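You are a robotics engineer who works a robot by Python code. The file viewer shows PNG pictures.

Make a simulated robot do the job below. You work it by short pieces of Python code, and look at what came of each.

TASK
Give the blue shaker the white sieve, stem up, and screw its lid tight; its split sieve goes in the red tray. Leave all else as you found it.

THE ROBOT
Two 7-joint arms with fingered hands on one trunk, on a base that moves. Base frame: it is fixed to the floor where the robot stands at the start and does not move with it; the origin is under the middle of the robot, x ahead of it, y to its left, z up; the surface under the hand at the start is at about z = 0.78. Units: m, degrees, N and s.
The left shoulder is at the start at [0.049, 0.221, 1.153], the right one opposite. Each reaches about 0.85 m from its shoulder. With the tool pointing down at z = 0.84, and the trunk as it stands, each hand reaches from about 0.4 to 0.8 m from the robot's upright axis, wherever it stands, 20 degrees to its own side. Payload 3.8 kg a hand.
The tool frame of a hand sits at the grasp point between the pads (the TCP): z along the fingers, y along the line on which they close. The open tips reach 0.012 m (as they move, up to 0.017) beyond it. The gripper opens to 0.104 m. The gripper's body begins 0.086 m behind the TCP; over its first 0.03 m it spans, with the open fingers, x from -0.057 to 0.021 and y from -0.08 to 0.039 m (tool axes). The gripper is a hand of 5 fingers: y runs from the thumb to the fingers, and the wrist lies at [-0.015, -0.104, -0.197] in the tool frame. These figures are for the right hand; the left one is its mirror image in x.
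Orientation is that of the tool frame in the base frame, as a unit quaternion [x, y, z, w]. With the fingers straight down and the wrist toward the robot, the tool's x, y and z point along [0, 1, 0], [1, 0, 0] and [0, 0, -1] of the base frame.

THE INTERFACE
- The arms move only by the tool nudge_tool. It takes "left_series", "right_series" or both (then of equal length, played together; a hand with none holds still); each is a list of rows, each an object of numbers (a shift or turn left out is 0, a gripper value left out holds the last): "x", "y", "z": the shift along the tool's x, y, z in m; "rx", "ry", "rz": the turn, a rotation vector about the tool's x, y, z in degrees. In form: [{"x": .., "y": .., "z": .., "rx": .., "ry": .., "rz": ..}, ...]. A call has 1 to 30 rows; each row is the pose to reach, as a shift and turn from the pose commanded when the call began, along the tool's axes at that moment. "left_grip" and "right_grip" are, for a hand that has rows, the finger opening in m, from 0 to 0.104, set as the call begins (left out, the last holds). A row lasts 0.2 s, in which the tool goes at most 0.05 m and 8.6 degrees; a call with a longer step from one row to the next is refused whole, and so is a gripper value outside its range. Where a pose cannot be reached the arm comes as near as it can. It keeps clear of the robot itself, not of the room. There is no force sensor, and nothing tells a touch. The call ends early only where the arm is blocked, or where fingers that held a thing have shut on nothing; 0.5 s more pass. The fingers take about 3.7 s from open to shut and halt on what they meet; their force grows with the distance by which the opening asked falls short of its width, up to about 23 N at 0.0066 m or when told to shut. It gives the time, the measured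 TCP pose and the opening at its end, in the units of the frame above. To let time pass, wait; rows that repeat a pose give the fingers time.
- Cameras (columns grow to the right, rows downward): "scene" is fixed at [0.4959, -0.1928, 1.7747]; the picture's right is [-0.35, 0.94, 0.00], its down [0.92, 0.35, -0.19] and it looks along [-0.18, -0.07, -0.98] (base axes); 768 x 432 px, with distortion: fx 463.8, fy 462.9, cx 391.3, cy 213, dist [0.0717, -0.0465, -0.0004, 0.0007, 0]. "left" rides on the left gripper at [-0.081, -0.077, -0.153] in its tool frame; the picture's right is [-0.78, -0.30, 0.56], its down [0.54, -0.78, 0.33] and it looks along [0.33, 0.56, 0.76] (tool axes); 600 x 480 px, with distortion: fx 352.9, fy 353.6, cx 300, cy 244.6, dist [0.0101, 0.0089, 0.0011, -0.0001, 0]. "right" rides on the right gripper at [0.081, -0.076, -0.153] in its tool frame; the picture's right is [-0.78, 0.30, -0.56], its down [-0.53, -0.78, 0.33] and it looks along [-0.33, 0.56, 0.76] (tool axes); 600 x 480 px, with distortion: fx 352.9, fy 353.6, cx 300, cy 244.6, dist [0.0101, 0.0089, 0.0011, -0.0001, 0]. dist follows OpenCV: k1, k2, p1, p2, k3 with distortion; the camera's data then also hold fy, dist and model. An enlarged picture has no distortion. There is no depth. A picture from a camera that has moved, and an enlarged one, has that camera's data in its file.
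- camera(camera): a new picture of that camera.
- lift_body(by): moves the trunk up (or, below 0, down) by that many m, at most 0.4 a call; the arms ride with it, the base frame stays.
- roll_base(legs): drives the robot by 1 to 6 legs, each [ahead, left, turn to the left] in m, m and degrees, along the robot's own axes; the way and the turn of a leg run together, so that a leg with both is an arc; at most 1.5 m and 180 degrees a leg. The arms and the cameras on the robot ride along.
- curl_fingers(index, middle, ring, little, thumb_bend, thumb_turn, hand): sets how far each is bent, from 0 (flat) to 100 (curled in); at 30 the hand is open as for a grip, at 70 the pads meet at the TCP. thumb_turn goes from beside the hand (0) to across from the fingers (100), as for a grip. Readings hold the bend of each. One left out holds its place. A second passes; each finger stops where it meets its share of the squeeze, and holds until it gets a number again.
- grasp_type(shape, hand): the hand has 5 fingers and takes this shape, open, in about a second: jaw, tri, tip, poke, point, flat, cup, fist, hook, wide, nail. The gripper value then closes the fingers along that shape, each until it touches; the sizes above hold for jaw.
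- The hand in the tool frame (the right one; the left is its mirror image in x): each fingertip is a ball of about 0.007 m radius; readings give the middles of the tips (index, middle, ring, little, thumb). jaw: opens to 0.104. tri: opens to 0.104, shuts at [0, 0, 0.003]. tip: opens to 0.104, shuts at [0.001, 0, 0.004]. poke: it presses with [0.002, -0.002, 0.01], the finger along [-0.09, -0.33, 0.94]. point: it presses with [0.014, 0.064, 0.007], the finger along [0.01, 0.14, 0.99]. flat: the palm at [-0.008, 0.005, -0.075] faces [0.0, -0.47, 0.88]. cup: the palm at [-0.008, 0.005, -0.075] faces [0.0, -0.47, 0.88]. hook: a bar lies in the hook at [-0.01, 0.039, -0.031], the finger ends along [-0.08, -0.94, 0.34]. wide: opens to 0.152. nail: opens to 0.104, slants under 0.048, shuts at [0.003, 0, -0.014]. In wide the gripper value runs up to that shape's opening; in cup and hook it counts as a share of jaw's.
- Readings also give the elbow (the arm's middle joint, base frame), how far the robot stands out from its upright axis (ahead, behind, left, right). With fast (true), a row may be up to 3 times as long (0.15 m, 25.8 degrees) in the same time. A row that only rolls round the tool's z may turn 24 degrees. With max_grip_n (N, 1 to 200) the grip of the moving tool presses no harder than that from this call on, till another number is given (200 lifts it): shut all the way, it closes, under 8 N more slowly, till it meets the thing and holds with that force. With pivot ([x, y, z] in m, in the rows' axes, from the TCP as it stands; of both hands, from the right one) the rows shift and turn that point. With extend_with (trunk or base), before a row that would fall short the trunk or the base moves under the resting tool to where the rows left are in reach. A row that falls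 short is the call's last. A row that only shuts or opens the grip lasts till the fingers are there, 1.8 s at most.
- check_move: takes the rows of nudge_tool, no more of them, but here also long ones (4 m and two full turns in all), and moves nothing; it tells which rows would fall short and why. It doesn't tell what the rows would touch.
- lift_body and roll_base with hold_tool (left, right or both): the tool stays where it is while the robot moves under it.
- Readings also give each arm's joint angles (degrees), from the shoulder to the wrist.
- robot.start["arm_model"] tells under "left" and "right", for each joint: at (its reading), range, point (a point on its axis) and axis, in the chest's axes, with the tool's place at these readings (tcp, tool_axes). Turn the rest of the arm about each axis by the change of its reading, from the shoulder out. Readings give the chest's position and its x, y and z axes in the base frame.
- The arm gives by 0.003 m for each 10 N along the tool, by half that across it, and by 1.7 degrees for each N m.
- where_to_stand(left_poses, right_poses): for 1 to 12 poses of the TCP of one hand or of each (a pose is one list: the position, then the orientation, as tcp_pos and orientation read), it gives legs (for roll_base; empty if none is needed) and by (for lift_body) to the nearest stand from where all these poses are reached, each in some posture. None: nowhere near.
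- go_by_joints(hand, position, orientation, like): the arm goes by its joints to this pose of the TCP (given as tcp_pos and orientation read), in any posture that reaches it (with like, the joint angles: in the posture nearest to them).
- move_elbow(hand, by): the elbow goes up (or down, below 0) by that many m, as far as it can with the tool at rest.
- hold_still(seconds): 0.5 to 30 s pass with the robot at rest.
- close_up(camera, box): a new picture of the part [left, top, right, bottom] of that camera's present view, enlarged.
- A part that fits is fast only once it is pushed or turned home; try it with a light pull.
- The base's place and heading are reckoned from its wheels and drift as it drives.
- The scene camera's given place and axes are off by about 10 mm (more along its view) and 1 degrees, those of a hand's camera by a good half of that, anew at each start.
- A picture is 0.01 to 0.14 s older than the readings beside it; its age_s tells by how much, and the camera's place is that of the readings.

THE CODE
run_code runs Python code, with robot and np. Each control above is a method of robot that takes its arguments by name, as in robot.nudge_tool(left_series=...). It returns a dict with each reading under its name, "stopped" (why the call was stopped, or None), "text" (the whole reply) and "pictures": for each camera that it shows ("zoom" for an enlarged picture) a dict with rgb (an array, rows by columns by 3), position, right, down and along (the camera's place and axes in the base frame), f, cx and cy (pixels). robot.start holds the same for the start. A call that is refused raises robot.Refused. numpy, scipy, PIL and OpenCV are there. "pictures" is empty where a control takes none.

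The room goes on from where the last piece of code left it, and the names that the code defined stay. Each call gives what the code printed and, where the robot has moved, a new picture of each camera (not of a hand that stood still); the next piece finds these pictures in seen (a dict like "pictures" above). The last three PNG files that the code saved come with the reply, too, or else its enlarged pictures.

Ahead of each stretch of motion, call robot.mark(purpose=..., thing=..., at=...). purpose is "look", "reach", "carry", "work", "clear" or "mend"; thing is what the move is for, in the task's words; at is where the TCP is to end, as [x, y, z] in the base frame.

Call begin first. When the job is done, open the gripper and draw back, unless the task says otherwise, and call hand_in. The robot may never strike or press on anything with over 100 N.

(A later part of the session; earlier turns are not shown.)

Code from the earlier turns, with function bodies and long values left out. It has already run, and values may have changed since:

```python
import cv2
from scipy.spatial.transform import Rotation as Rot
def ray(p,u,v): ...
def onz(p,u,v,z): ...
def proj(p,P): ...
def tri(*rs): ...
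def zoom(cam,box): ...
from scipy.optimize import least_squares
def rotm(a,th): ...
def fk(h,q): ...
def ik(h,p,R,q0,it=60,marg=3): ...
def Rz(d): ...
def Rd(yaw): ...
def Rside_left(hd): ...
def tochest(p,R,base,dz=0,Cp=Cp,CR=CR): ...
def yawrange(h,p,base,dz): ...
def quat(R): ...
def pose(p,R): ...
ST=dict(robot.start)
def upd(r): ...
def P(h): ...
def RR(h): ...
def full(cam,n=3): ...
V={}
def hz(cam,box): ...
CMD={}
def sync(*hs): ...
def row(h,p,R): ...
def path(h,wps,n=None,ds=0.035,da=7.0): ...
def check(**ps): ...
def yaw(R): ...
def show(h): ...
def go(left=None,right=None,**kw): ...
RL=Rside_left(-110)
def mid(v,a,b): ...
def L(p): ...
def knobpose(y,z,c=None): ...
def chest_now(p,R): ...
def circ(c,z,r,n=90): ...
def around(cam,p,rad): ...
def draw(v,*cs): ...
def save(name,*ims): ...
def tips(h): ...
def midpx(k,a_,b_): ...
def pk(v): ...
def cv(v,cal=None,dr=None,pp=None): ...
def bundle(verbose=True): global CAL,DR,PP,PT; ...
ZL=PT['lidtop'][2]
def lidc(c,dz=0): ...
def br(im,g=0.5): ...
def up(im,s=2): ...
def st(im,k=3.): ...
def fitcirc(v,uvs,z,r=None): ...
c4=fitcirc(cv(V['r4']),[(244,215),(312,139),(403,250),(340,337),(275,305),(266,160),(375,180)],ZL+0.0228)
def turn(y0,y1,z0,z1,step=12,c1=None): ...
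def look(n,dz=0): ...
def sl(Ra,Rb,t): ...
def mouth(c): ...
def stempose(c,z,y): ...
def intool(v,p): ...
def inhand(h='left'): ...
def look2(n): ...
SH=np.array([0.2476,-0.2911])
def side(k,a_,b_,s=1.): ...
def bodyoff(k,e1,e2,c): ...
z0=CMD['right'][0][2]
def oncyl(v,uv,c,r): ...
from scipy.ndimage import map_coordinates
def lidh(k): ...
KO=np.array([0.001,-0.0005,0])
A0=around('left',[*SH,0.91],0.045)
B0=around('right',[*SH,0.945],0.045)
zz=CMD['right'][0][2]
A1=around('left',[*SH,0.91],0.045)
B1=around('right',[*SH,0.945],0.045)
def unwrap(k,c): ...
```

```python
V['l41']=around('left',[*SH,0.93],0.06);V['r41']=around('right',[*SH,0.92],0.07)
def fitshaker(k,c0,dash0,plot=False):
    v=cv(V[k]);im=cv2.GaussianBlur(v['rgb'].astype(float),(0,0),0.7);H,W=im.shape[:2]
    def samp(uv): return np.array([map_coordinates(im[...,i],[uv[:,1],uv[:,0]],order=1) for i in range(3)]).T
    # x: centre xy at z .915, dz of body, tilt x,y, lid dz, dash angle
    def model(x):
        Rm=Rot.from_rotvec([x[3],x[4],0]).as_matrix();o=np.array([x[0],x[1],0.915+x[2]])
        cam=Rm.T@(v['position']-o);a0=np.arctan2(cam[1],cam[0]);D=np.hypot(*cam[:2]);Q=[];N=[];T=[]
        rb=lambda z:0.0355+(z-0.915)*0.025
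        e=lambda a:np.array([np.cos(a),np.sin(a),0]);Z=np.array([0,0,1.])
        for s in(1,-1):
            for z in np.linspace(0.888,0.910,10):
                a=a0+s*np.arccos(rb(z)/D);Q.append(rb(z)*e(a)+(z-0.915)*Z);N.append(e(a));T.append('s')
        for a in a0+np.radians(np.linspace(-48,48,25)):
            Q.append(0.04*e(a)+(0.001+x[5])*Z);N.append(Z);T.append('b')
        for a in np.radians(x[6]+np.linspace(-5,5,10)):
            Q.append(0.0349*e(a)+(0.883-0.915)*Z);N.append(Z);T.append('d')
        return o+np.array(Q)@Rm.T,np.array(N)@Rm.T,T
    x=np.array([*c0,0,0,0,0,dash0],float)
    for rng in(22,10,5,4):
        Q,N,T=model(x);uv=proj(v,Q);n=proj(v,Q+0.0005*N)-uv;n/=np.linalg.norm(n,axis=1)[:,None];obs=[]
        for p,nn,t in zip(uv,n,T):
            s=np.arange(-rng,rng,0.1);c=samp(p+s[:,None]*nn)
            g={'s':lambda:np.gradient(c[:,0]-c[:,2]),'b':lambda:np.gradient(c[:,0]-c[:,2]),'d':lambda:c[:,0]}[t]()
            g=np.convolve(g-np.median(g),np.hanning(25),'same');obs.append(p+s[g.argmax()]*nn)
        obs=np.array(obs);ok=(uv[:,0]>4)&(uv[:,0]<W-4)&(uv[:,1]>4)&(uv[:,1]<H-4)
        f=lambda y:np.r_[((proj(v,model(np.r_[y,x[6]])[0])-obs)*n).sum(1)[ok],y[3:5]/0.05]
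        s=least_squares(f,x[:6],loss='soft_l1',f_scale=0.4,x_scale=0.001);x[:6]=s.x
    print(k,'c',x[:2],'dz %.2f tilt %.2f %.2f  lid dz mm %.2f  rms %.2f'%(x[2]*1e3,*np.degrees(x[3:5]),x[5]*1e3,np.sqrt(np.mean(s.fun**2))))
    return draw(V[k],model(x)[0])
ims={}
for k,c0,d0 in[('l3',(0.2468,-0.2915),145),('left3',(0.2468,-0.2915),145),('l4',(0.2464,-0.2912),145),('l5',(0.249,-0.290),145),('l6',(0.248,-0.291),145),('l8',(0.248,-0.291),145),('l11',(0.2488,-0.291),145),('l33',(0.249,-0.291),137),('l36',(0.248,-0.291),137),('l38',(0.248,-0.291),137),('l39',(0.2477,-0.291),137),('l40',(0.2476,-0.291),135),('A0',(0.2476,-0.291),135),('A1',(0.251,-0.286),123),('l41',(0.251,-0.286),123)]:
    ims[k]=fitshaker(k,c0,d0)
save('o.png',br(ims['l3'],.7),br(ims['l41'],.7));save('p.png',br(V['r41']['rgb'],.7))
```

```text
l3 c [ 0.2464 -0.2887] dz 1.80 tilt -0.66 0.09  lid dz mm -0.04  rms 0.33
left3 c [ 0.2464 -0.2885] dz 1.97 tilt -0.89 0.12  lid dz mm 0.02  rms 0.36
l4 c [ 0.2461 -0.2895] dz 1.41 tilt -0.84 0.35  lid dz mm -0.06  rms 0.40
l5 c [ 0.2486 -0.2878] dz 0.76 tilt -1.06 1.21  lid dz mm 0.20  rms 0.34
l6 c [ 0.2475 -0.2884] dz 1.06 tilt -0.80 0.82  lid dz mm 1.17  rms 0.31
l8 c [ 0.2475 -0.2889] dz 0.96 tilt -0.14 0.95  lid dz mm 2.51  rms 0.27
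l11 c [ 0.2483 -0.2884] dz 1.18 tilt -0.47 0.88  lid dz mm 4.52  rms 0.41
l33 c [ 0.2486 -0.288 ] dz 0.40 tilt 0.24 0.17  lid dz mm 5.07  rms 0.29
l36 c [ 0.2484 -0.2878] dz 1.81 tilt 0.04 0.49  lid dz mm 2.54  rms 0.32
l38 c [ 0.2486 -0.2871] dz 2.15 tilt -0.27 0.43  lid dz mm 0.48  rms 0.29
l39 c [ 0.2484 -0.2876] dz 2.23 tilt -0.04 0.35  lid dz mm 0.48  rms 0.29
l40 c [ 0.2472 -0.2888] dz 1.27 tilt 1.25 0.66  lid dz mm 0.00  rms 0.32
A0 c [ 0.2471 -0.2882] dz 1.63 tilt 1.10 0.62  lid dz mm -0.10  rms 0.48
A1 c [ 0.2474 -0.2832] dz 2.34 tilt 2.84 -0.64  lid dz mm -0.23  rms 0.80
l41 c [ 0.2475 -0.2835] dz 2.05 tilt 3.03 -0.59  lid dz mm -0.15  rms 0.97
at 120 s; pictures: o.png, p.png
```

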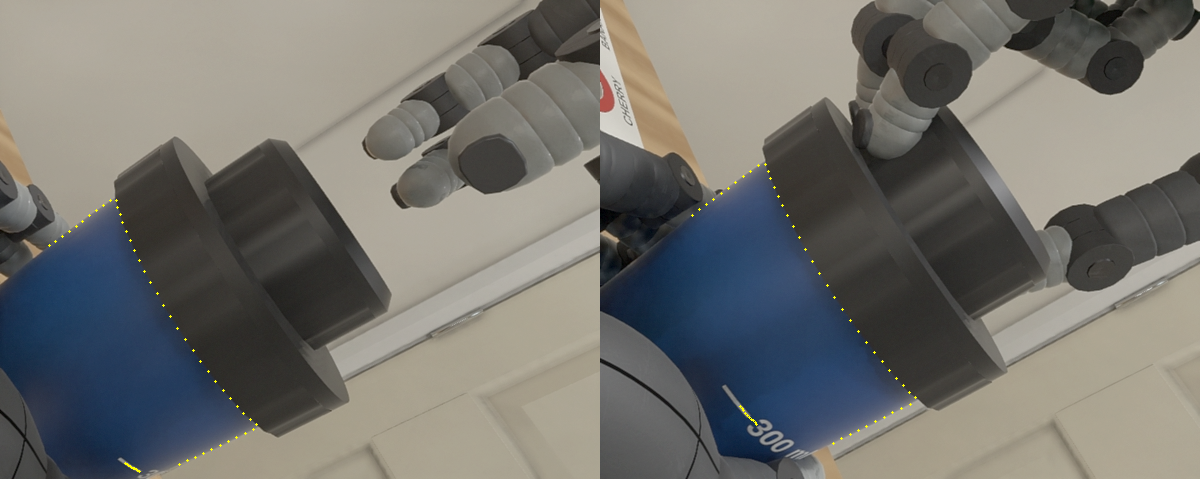

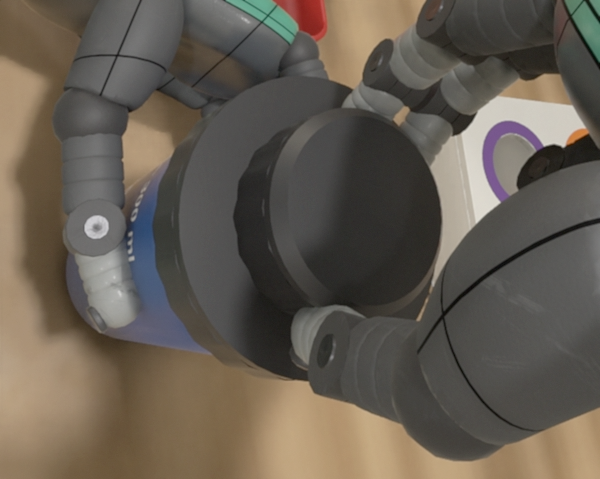

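```python
def ang(k,uv,c):
    p=oncyl(cv(V[k]),uv,np.array(c),0.0349);return np.degrees(np.arctan2(p[1]-c[1],p[0]-c[0]))
print(ang('l3',(119,460),(0.2464,-0.2890)),ang('l4',(131,457),(0.2460,-0.2898)),ang('l39',(184,394),(0.2483,-0.2876)),ang('l41',(124,385),(0.2478,-0.2820)))
```

```text
136.92502676410476 136.25267495376247 130.4673144993765 108.04735960480716
at 120 s; pictures: none, as the robot has not moved
```

```python
robot.mark(purpose='clear',thing='blue shaker',at=L(CMD['left'][0]))
r=go(left=[CMD['left']],left_grip=0.100)
show('right')
robot.mark(purpose='mend',thing='blue shaker',at=L(CMD['right'][0]))
zz=CMD['right'][0][2];KC=(CMD['right'][0]+CMD['right'][1]@KO)[:2]
r=go(right=[knobpose(y,zz+d,KC) for y,d in[(42,0.001),(50,0.0015),(58,0.0015),(65,0.0003)]])
robot.mark(purpose='clear',thing='lid of the blue shaker',at=L(CMD['right'][0]))
r=go(right=[CMD['right']],right_grip=0.080)
look(42);show('left')
V['l43']=around('left',[*SH,0.925],0.06)
save('p.png',br(fitshaker('l43',(0.248,-0.287),143),.7))
```

```text
t 121.5 stopped None chest [-0.0928, -0.0537, 1.159] []
left pos [ 0.2439 -0.2928  0.8744] err mm [ 2.  -0.9 -1.7] rot err [ 0.41  0.1  -0.03] yaw -20.0 w 0.0985 
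  q [4.8, 21.1, -40.0, 109.0, 87.2, -10.1, 16.1] elbow [0.0587, 0.2164, 0.8742] 
  bend [30.0, 31.0, 31.0, 31.0, 33.0, 97.0] tips [[-0.0061, 0.0587, 0.002], [0.0108, 0.0573, 0.004], [0.0279, 0.0582, 0.0012], [0.0429, 0.0572, -0.0186], [-0.0004, -0.0577, 0.0019]]
right pos [ 0.2497 -0.2936  0.9488] err mm [ 0.9 -2.5  0.1] rot err [ 0.2   0.16 -0.18] yaw 38.8 w 0.0392 
  q [118.4, 65.6, -113.4, 128.6, 92.5, -44.3, 2.7] elbow [-0.088, -0.5614, 1.1911] 
  bend [53.0, 56.0, 100.0, 100.0, 55.0, 100.0] tips [[0.009, 0.0284, 0.0037], [-0.0094, 0.0256, 0.004], [-0.0249, -0.0053, -0.0659], [-0.0365, -0.0067, -0.0696], [0.0027, -0.0299, 0.0024]]
t 122.9 stopped None chest [-0.0929, -0.0536, 1.1594] []
right pos [ 0.25   -0.2927  0.9494] err mm [ 1.1 -2.1  0.4] rot err [0.05 0.22 0.04] yaw 65.0 w 0.0392 
  q [112.5, 61.3, -107.9, 118.2, 116.5, -51.5, -38.9] elbow [-0.0603, -0.5556, 1.1847] 
  bend [53.0, 56.0, 100.0, 100.0, 55.0, 100.0] tips [[0.0083, 0.0292, 0.0036], [-0.0094, 0.0256, 0.004], [-0.0249, -0.0053, -0.0659], [-0.0365, -0.0067, -0.0696], [0.0, -0.0298, 0.0034]]
t 124.5 stopped None chest [-0.093, -0.0535, 1.1594] []
right pos [ 0.25   -0.2927  0.9497] err mm [ 1.1 -2.1  0.7] rot err [ 0.05  0.22 -0.07] yaw 64.9 w 0.0817 
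  q [112.5, 61.3, -107.9, 118.2, 116.4, -51.5, -38.7] elbow [-0.0603, -0.5556, 1.1847] 
  bend [39.0, 39.0, 95.0, 97.0, 39.0, 99.0] tips [[0.0097, 0.0472, 0.0041], [-0.0096, 0.0471, 0.0042], [-0.0249, -0.0076, -0.0551], [-0.0357, -0.0088, -0.0631], [-0.0017, -0.0488, 0.0028]]
left pos [ 0.2438 -0.2927  0.8744] err mm [ 1.9 -0.8 -1.7] rot err [ 0.41  0.1  -0.03] yaw -20.0 w 0.097 
  q [4.8, 21.0, -40.0, 109.0, 87.6, -10.1, 15.6] elbow [0.0587, 0.2193, 0.872] 
  bend [32.0, 31.0, 31.0, 31.0, 33.0, 97.0] tips [[-0.0058, 0.0561, 0.004], [0.0108, 0.0573, 0.004], [0.0279, 0.0582, 0.0012], [0.0434, 0.0557, -0.019], [-0.0004, -0.0577, 0.0019]]
l43 c [ 0.2444 -0.2842] dz 0.01 tilt -0.68 -0.07  lid dz mm 0.11  rms 0.77
at 125 s; pictures: scene, right, left, o.png, p.png
```

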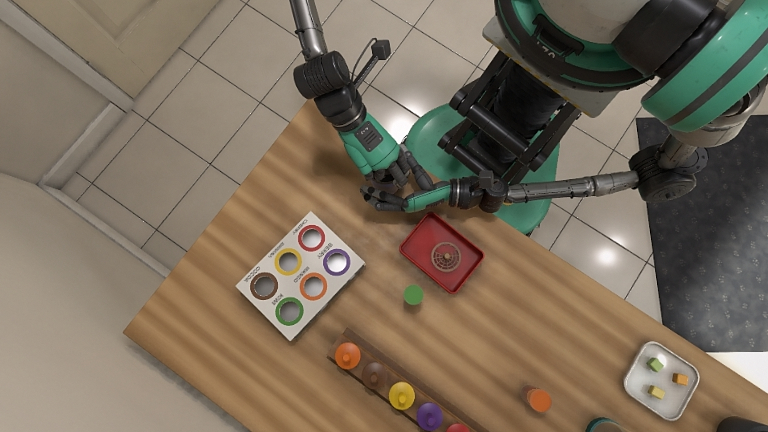

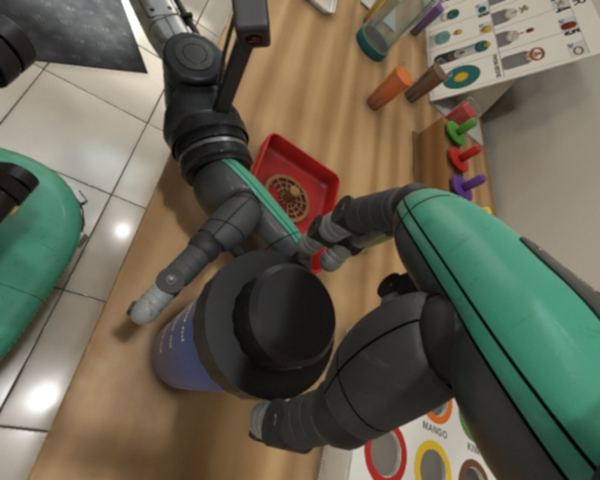

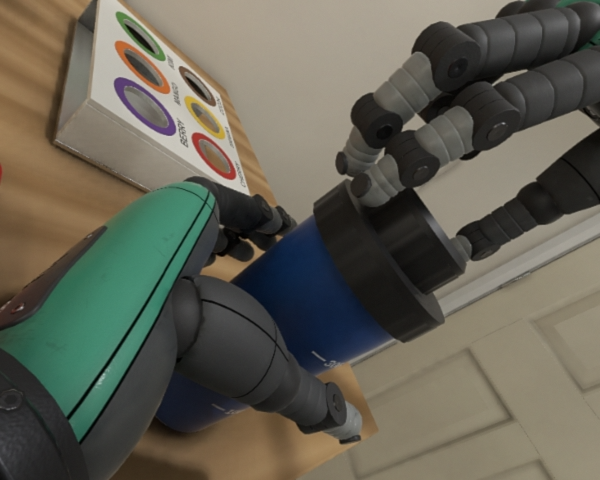

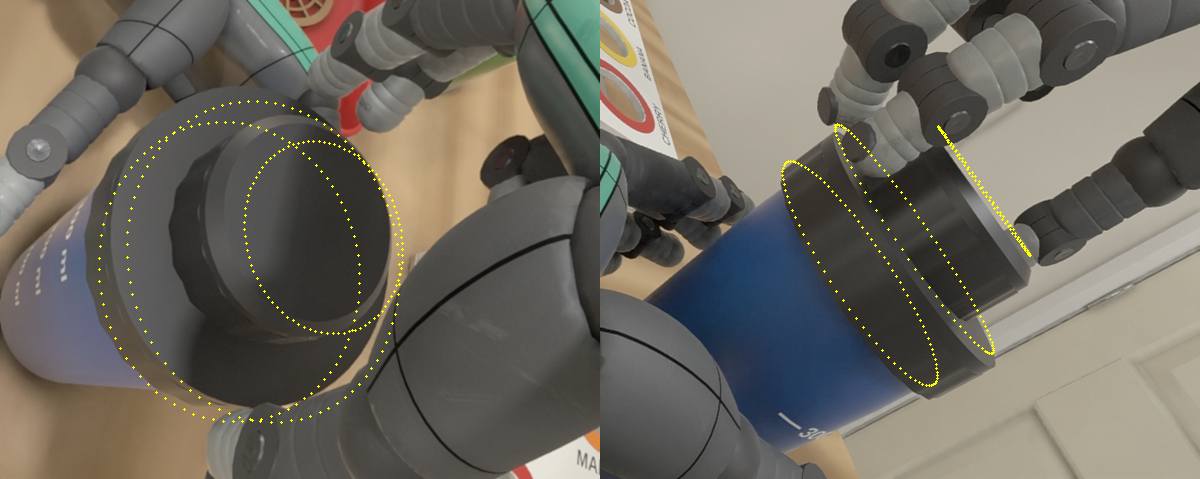

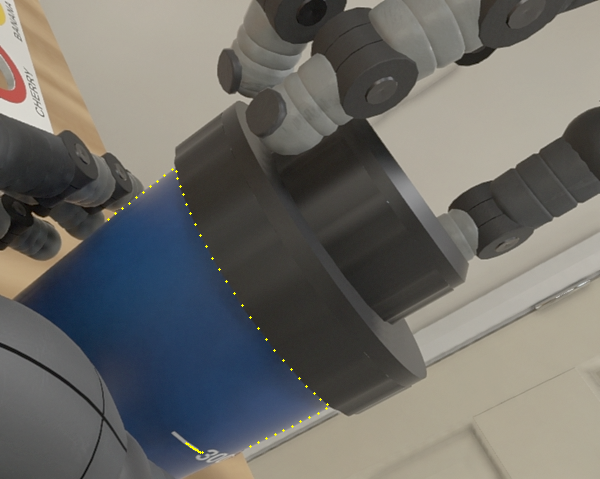

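```python
print(ang('l43',(173,432),(0.2444,-0.2845)))
for d in(136,137,138): fitshaker('l43',(0.2444,-0.2845),d);fitshaker('l42',(0.2444,-0.2845),d)
for d in(115,116,117): fitshaker('l41',(0.2475,-0.283),d);fitshaker('A1',(0.2475,-0.283),d)
for d in(143,144): fitshaker('l3',(0.2464,-0.289),d);fitshaker('l4',(0.2464,-0.289),d)
```

```text
129.75800877708306
l43 c [ 0.2444 -0.2842] dz 0.15 tilt -0.81 -0.09  lid dz mm 0.07  rms 0.36
l42 c [ 0.2444 -0.2844] dz 0.04 tilt -0.91 -0.09  lid dz mm 0.17  rms 0.40
l43 c [ 0.2444 -0.2842] dz 0.15 tilt -0.79 -0.09  lid dz mm 0.06  rms 0.36
l42 c [ 0.2444 -0.2844] dz 0.03 tilt -0.91 -0.09  lid dz mm 0.18  rms 0.40
l43 c [ 0.2444 -0.2842] dz 0.15 tilt -0.79 -0.10  lid dz mm 0.07  rms 0.36
l42 c [ 0.2444 -0.2844] dz 0.02 tilt -0.91 -0.08  lid dz mm 0.19  rms 0.41
l41 c [ 0.2475 -0.2835] dz 2.04 tilt 3.04 -0.59  lid dz mm -0.15  rms 0.38
A1 c [ 0.2475 -0.2816] dz 4.48 tilt -2.82 -0.05  lid dz mm 0.26  rms 1.64
l41 c [ 0.2475 -0.2835] dz 2.03 tilt 3.06 -0.59  lid dz mm -0.14  rms 0.38
A1 c [ 0.2475 -0.2814] dz 4.66 tilt -3.31 -0.14  lid dz mm 0.35  rms 1.74
l41 c [ 0.2475 -0.2835] dz 2.02 tilt 3.06 -0.59  lid dz mm -0.14  rms 0.39
A1 c [ 0.2475 -0.2816] dz 4.41 tilt -2.78 -0.05  lid dz mm 0.30  rms 1.66
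l3 c [ 0.2464 -0.2887] dz 1.82 tilt -0.69 0.08  lid dz mm -0.04  rms 0.33
l4 c [ 0.2461 -0.2895] dz 1.42 tilt -0.87 0.35  lid dz mm -0.05  rms 0.40
l3 c [ 0.2464 -0.2887] dz 1.81 tilt -0.68 0.08  lid dz mm -0.04  rms 0.33
l4 c [ 0.2461 -0.2895] dz 1.41 tilt -0.87 0.35  lid dz mm -0.05  rms 0.39
at 125 s; pictures: none, as the robot has not moved
```

```python
V['B0']=B0;V['B1']=B1;V['B2']=around('right',[0.245,-0.287,0.945],0.045)
def knobfit(k,c0):
    v=cv(V[k]);g=cv2.GaussianBlur(v['rgb'].astype(float).mean(2),(0,0),0.8);g=np.log(g+5)
    def pol(c,z,rs,an):
        Rr,A=np.meshgrid(rs,an,indexing='ij');uv=proj(v,np.c_[(c[0]+Rr*np.cos(A)).ravel(),(c[1]+Rr*np.sin(A)).ravel(),np.full(Rr.size,z)])
        return map_coordinates(g,[uv[:,1],uv[:,0]],order=1).reshape(Rr.shape)
    a0=np.degrees(np.arctan2(*(v['position'][:2]-c0)[::-1]))%360
    an=np.arange(a0-50,a0+50,0.25);rs=np.arange(0.022,0.030,0.00005)
    I=pol(c0,ZL,rs,np.radians(an));G=cv2.GaussianBlur(np.gradient(I,axis=0),(0,0),3)
    e=rs[G[10:-10].argmax(0)+10];e2=e-np.polyval(np.polyfit(an-a0,e,3),an-a0)
    res={n:(e2*np.exp(1j*n*np.radians(an))*np.hanning(len(an))).sum() for n in(16,18,20,22,24,28)}
    print(k,'a0 %.0f'%a0,{n:(round(abs(z)*1e3,1),round(float(np.degrees(np.angle(z))/n%(360/n)),1)) for n,z in res.items()})
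    return an,e2
cs={}
cs['B0']=fitcirc(cv(B0),[(236,215),(328,110),(446,262),(358,379),(272,335)],ZL+0.0228)[0][:2]
cs['B1']=fitcirc(cv(B1),[(219,190),(312,83),(431,235),(343,354),(255,310)],ZL+0.0228)[0][:2]
print(cs)
save('p.png',st(V['B1']['rgb'],2.5),st(V['B2']['rgb'],2.5))
o=[knobfit(k,c) for k,c in[('B0',cs['B0']),('B1',cs['B1']),('B2',np.array([0.245,-0.2875])),('r4',c4[0][:2])]]
```

```text
{'B0': array([ 0.249 , -0.2932]), 'B1': array([ 0.2477, -0.2882])}
B0 a0 183 {16: (np.float64(12.7), 3.4), 18: (np.float64(25.0), 8.8), 20: (np.float64(37.5), 9.2), 22: (np.float64(34.9), 9.5), 24: (np.float64(26.1), 10.1), 28: (np.float64(18.5), 11.8)}
B1 a0 174 {16: (np.float64(48.1), 19.9), 18: (np.float64(25.0), 18.4), 20: (np.float64(4.9), 4.3), 22: (np.float64(19.0), 6.4), 24: (np.float64(20.4), 6.7), 28: (np.float64(14.3), 8.2)}
B2 a0 199 {16: (np.float64(17.6), 15.2), 18: (np.float64(34.8), 16.3), 20: (np.float64(34.9), 17.3), 22: (np.float64(19.2), 1.9), 24: (np.float64(3.4), 6.0), 28: (np.float64(4.7), 1.7)}
r4 a0 53 {16: (np.float64(36.9), 15.7), 18: (np.float64(57.2), 18.1), 20: (np.float64(75.1), 3.3), 22: (np.float64(81.1), 7.7), 24: (np.float64(76.3), 11.5), 28: (np.float64(53.4), 5.1)}
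at 125 s; pictures: p.png
```

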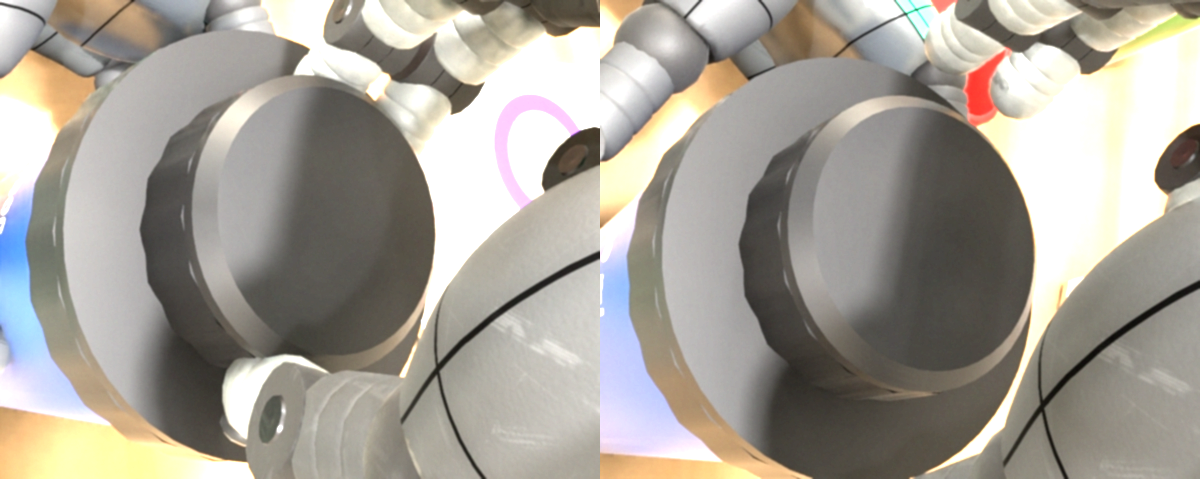

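```python
cs['B2']=fitcirc(cv(V['B2']),[(214,210),(310,104),(431,255),(338,370),(250,328)],ZL+0.0228)[0][:2]
for k,E_ in[('B0',[(202,207),(194,268),(219,322)]),('B1',[(191,183),(183,243),(208,298)]),('B2',[(185,206),(180,266),(205,320)])]:
    print(k,cs[k],[(round(float(np.degrees(np.arctan2(*(p[:2]-cs[k])[::-1]))%360),1),round(float(p[2]),4)) for p in[oncyl(cv(V[k]),uv,cs[k],0.0255) for uv in E_]])
def dashang(k,c,dz,tx,ty):
    v=cv(V[k]);Rm=Rot.from_rotvec([tx,ty,0],degrees=True).as_matrix();o=np.array([*c,0.915+dz/1e3])
    an=np.arange(95,165,0.1);Q=o+np.c_[0.0349*np.cos(np.radians(an)),0.0349*np.sin(np.radians(an)),np.full(len(an),-0.032)]@Rm.T
    uv=proj(v,Q);s=map_coordinates(v['rgb'][...,0].astype(float),[uv[:,1],uv[:,0]],order=1)
    m=s>(np.median(s[:50])+np.percentile(s,90))/2;e=an[1:][np.diff(m.astype(int))!=0];print(k,e[:4],e[:2].mean())
dashang('A0',(0.2471,-0.2882),1.63,1.10,0.62)
dashang('l41',(0.2475,-0.2835),2.04,3.04,-0.59)
dashang('A1',(0.2474,-0.2832),2.34,2.84,-0.64)
dashang('l43',(0.2444,-0.2842),0.15,-0.8,-0.09)
dashang('l4',(0.2461,-0.2895),1.41,-0.87,0.35)
```

```text
B0 [ 0.249  -0.2932] [(153.3, 0.9501), (175.2, 0.9472), (197.0, 0.9492)]
B1 [ 0.2477 -0.2882] [(144.9, 0.9528), (165.9, 0.9493), (187.9, 0.9507)]
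B2 [ 0.2431 -0.2876] [(171.4, 0.9523), (192.5, 0.9495), (214.0, 0.9507)]
A0 [125.8 141.1 146.5 149.5] 133.44999999999783
l41 [108.1 123.3 129.  132. ] 115.69999999999882
A1 [108.1 123.3 129.  131.9] 115.69999999999882
l43 [129.6 145.  150.4 158.8] 137.2999999999976
l4 [135.3 150.7 155.5] 142.99999999999727
at 125 s; pictures: none, as the robot has not moved
```

```python
def polim(k,c,z,r0,r1,gain=2.5):
    v=cv(V[k]);an=np.radians(np.arange(120,260,0.125));rs=np.linspace(r0,r1,140)
    Rr,A=np.meshgrid(rs,an,indexing='ij');uv=proj(v,np.c_[(c[0]+Rr*np.cos(A)).ravel(),(c[1]+Rr*np.sin(A)).ravel(),np.full(Rr.size,z)]).astype(np.float32)
    im=st(cv2.remap(v['rgb'],uv[:,0].reshape(A.shape),uv[:,1].reshape(A.shape),cv2.INTER_CUBIC),gain)
    for a_ in range(120,260,10): cv2.putText(im,'|%d'%a_,((a_-120)*8-1,12),0,0.4,(255,255,0),1)
    return im
save('o.png',np.vstack([polim(k,cs[k],ZL,0.023,0.029) for k in('B0','B1','B2')]+[polim(k,cs[k],ZL-0.0188,0.036,0.044,1.6) for k in('B0','B1','B2')]))
```

```text
at 125 s; pictures: o.png
```

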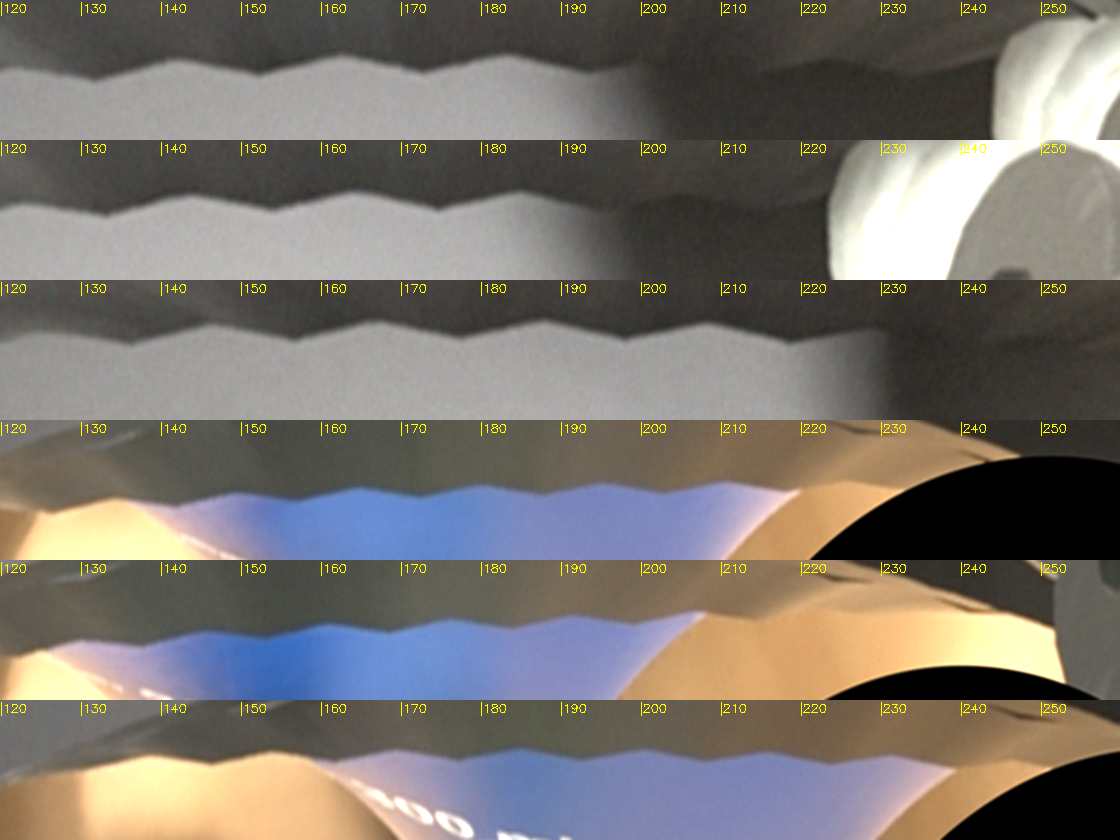

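```python
pL,RLc=CMD['left'];pR,RRc=CMD['right']
eL=pL+[0,0,0.10]-0.14*RL[:,2];eR=np.array([0.24,-0.44,1.07])
robot.mark(purpose='clear',thing='blue shaker',at=L(eR))
pl=path('left',[(pL+[0,0,0.02]-0.008*RL[:,2],RLc),(pL+[0,0,0.045]-0.07*RL[:,2],RLc),(eL,RLc)],n=10)
pr=path('right',[(pR+[0,0,0.05],RRc),(eR,Rd(50))],n=10)
c=check(left=pl,right=pr)
if 'every row is in reach' in c['text']: r=go(left=pl,right=pr,left_grip=0.104,right_grip=0.104)
V['scene9']=full('scene',2)
save('a.png',V['scene9']['rgb'])
save('b.png',around('left',[0.245,-0.287,0.87],0.11)['rgb'],zoom('scene',[340,135,540,315])['rgb'])
```

```text
every row is in reach
left fingertips at the last pose, as now bent (base frame): [[0.342, -0.184, 0.982], [0.343, -0.184, 0.965], [0.346, -0.181, 0.948], [0.351, -0.162, 0.933], [0.236, -0.143, 0.974]]
right fingertips at the last pose, as now bent (base frame): [[0.264, -0.4, 1.066], [0.278, -0.411, 1.066], [0.255, -0.463, 1.125], [0.263, -0.472, 1.133], [0.211, -0.479, 1.067]]
t 127.3 stopped None chest [-0.0929, -0.0536, 1.1588] []
left pos [ 0.293  -0.1608  0.9739] err mm [ 3.2 -0.5 -2.2] rot err [ 0.25  0.18 -0.1 ] yaw -20.1 w 0.0989 
  q [-5.2, 40.5, -15.3, 129.9, 94.3, -20.2, 30.4] elbow [0.0618, 0.3237, 0.9225] 
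  bend [31.0, 30.0, 30.0, 32.0, 13.0, 97.0] tips [[-0.0057, 0.0572, 0.0028], [0.0107, 0.0589, 0.0039], [0.0277, 0.0603, 0.0004], [0.0434, 0.055, -0.0187], [0.0011, -0.0598, 0.0007]]
right pos [ 0.2375 -0.4421  1.0684] err mm [-2.5 -2.1 -1.6] rot err [0.04 0.11 0.23] yaw 50.2 w 0.1009 
  q [125.7, 75.2, -103.0, 106.1, 124.1, -72.7, -40.4] elbow [-0.1363, -0.5635, 1.1957] 
  bend [31.0, 30.0, 95.0, 96.0, 32.0, 97.0] tips [[0.0092, 0.0572, 0.0027], [-0.0093, 0.0593, 0.0044], [-0.0249, -0.0076, -0.0551], [-0.0356, -0.009, -0.0618], [-0.0003, -0.0593, 0.0014]]
at 127 s; pictures: scene, right, left, a.png, b.png
```

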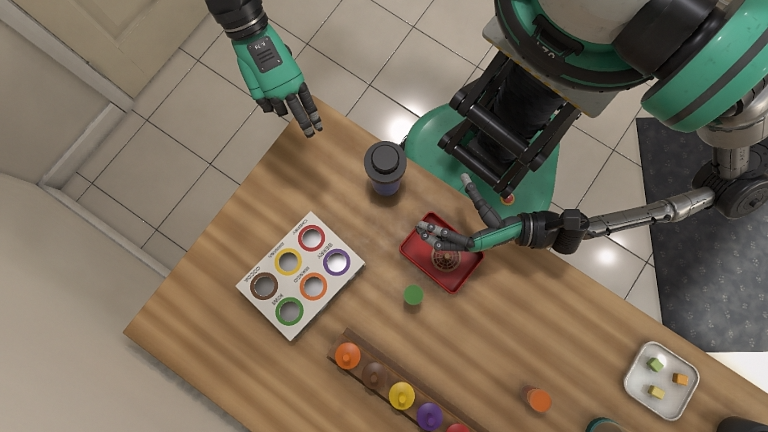

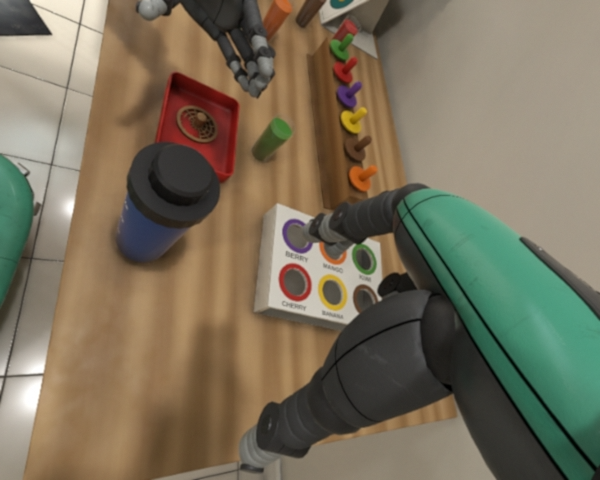

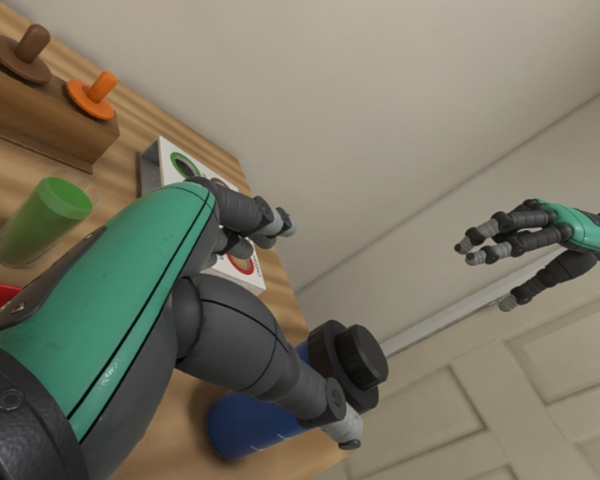

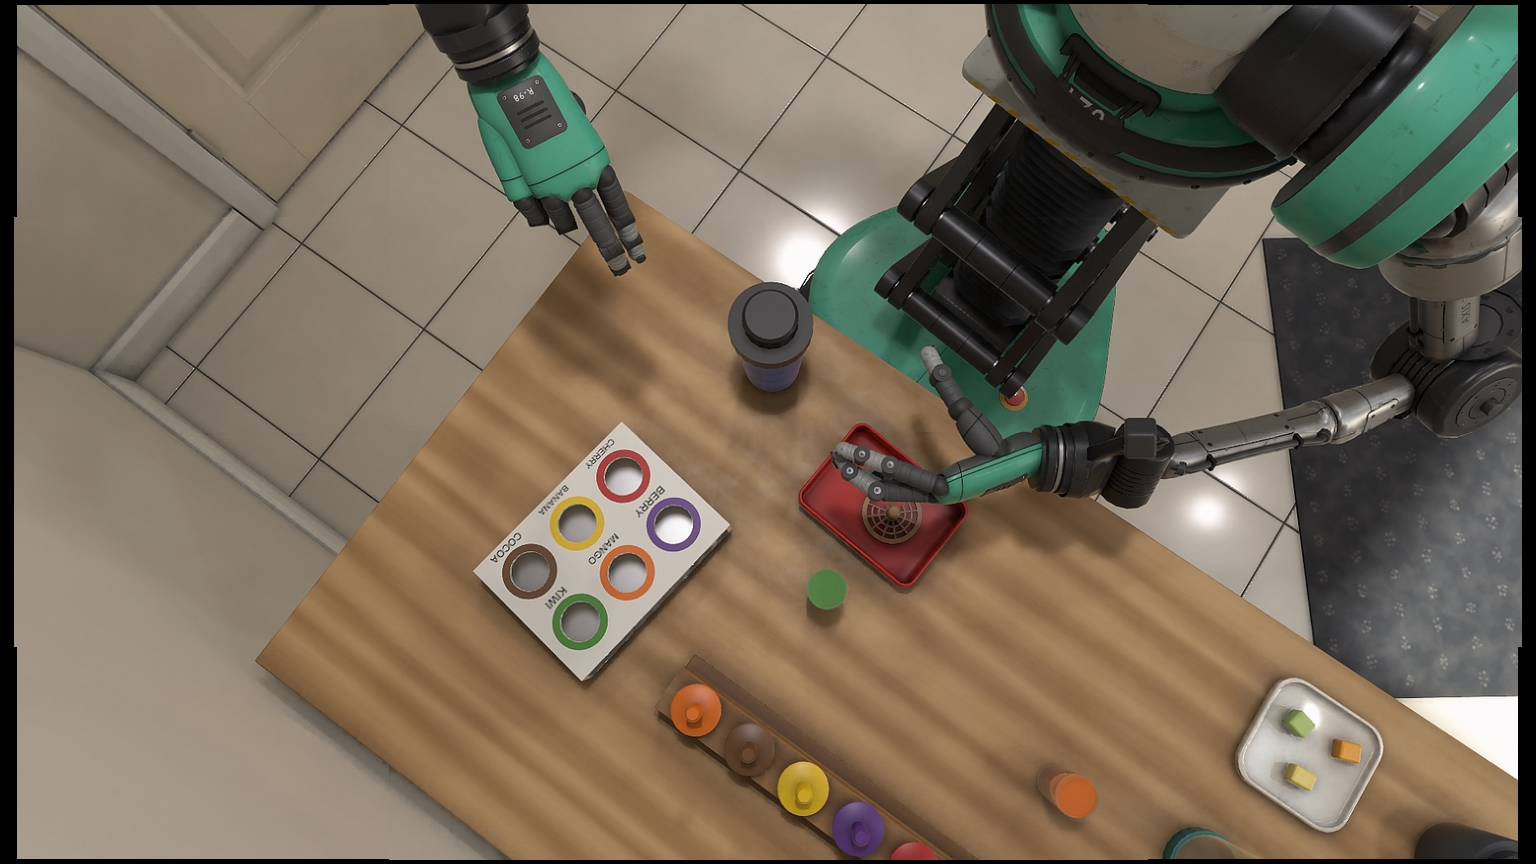

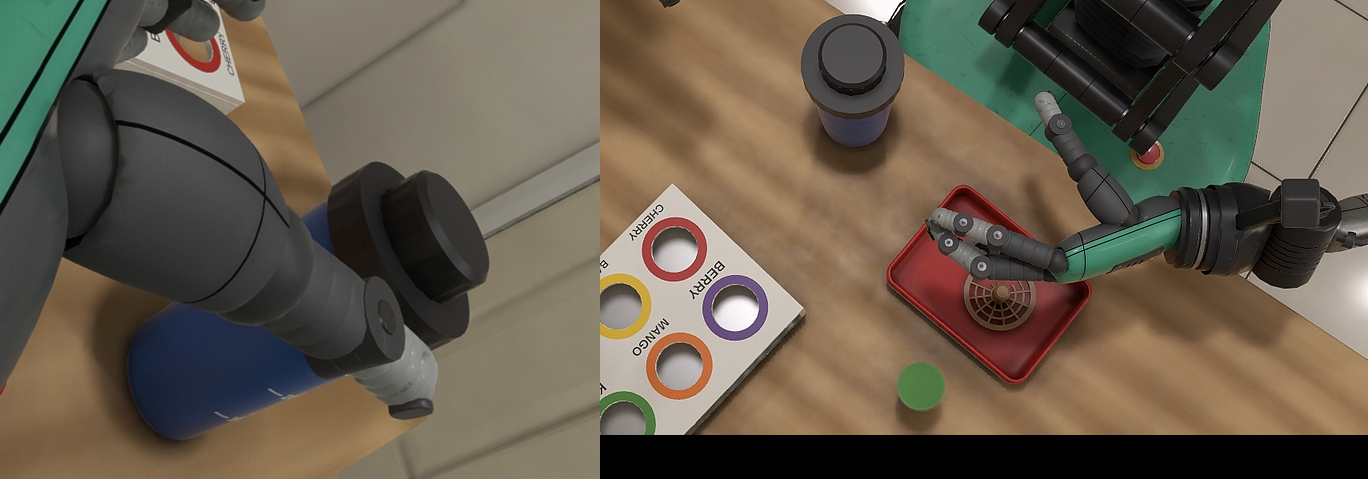

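Request:
hand_in()

```text
Handed in.
```

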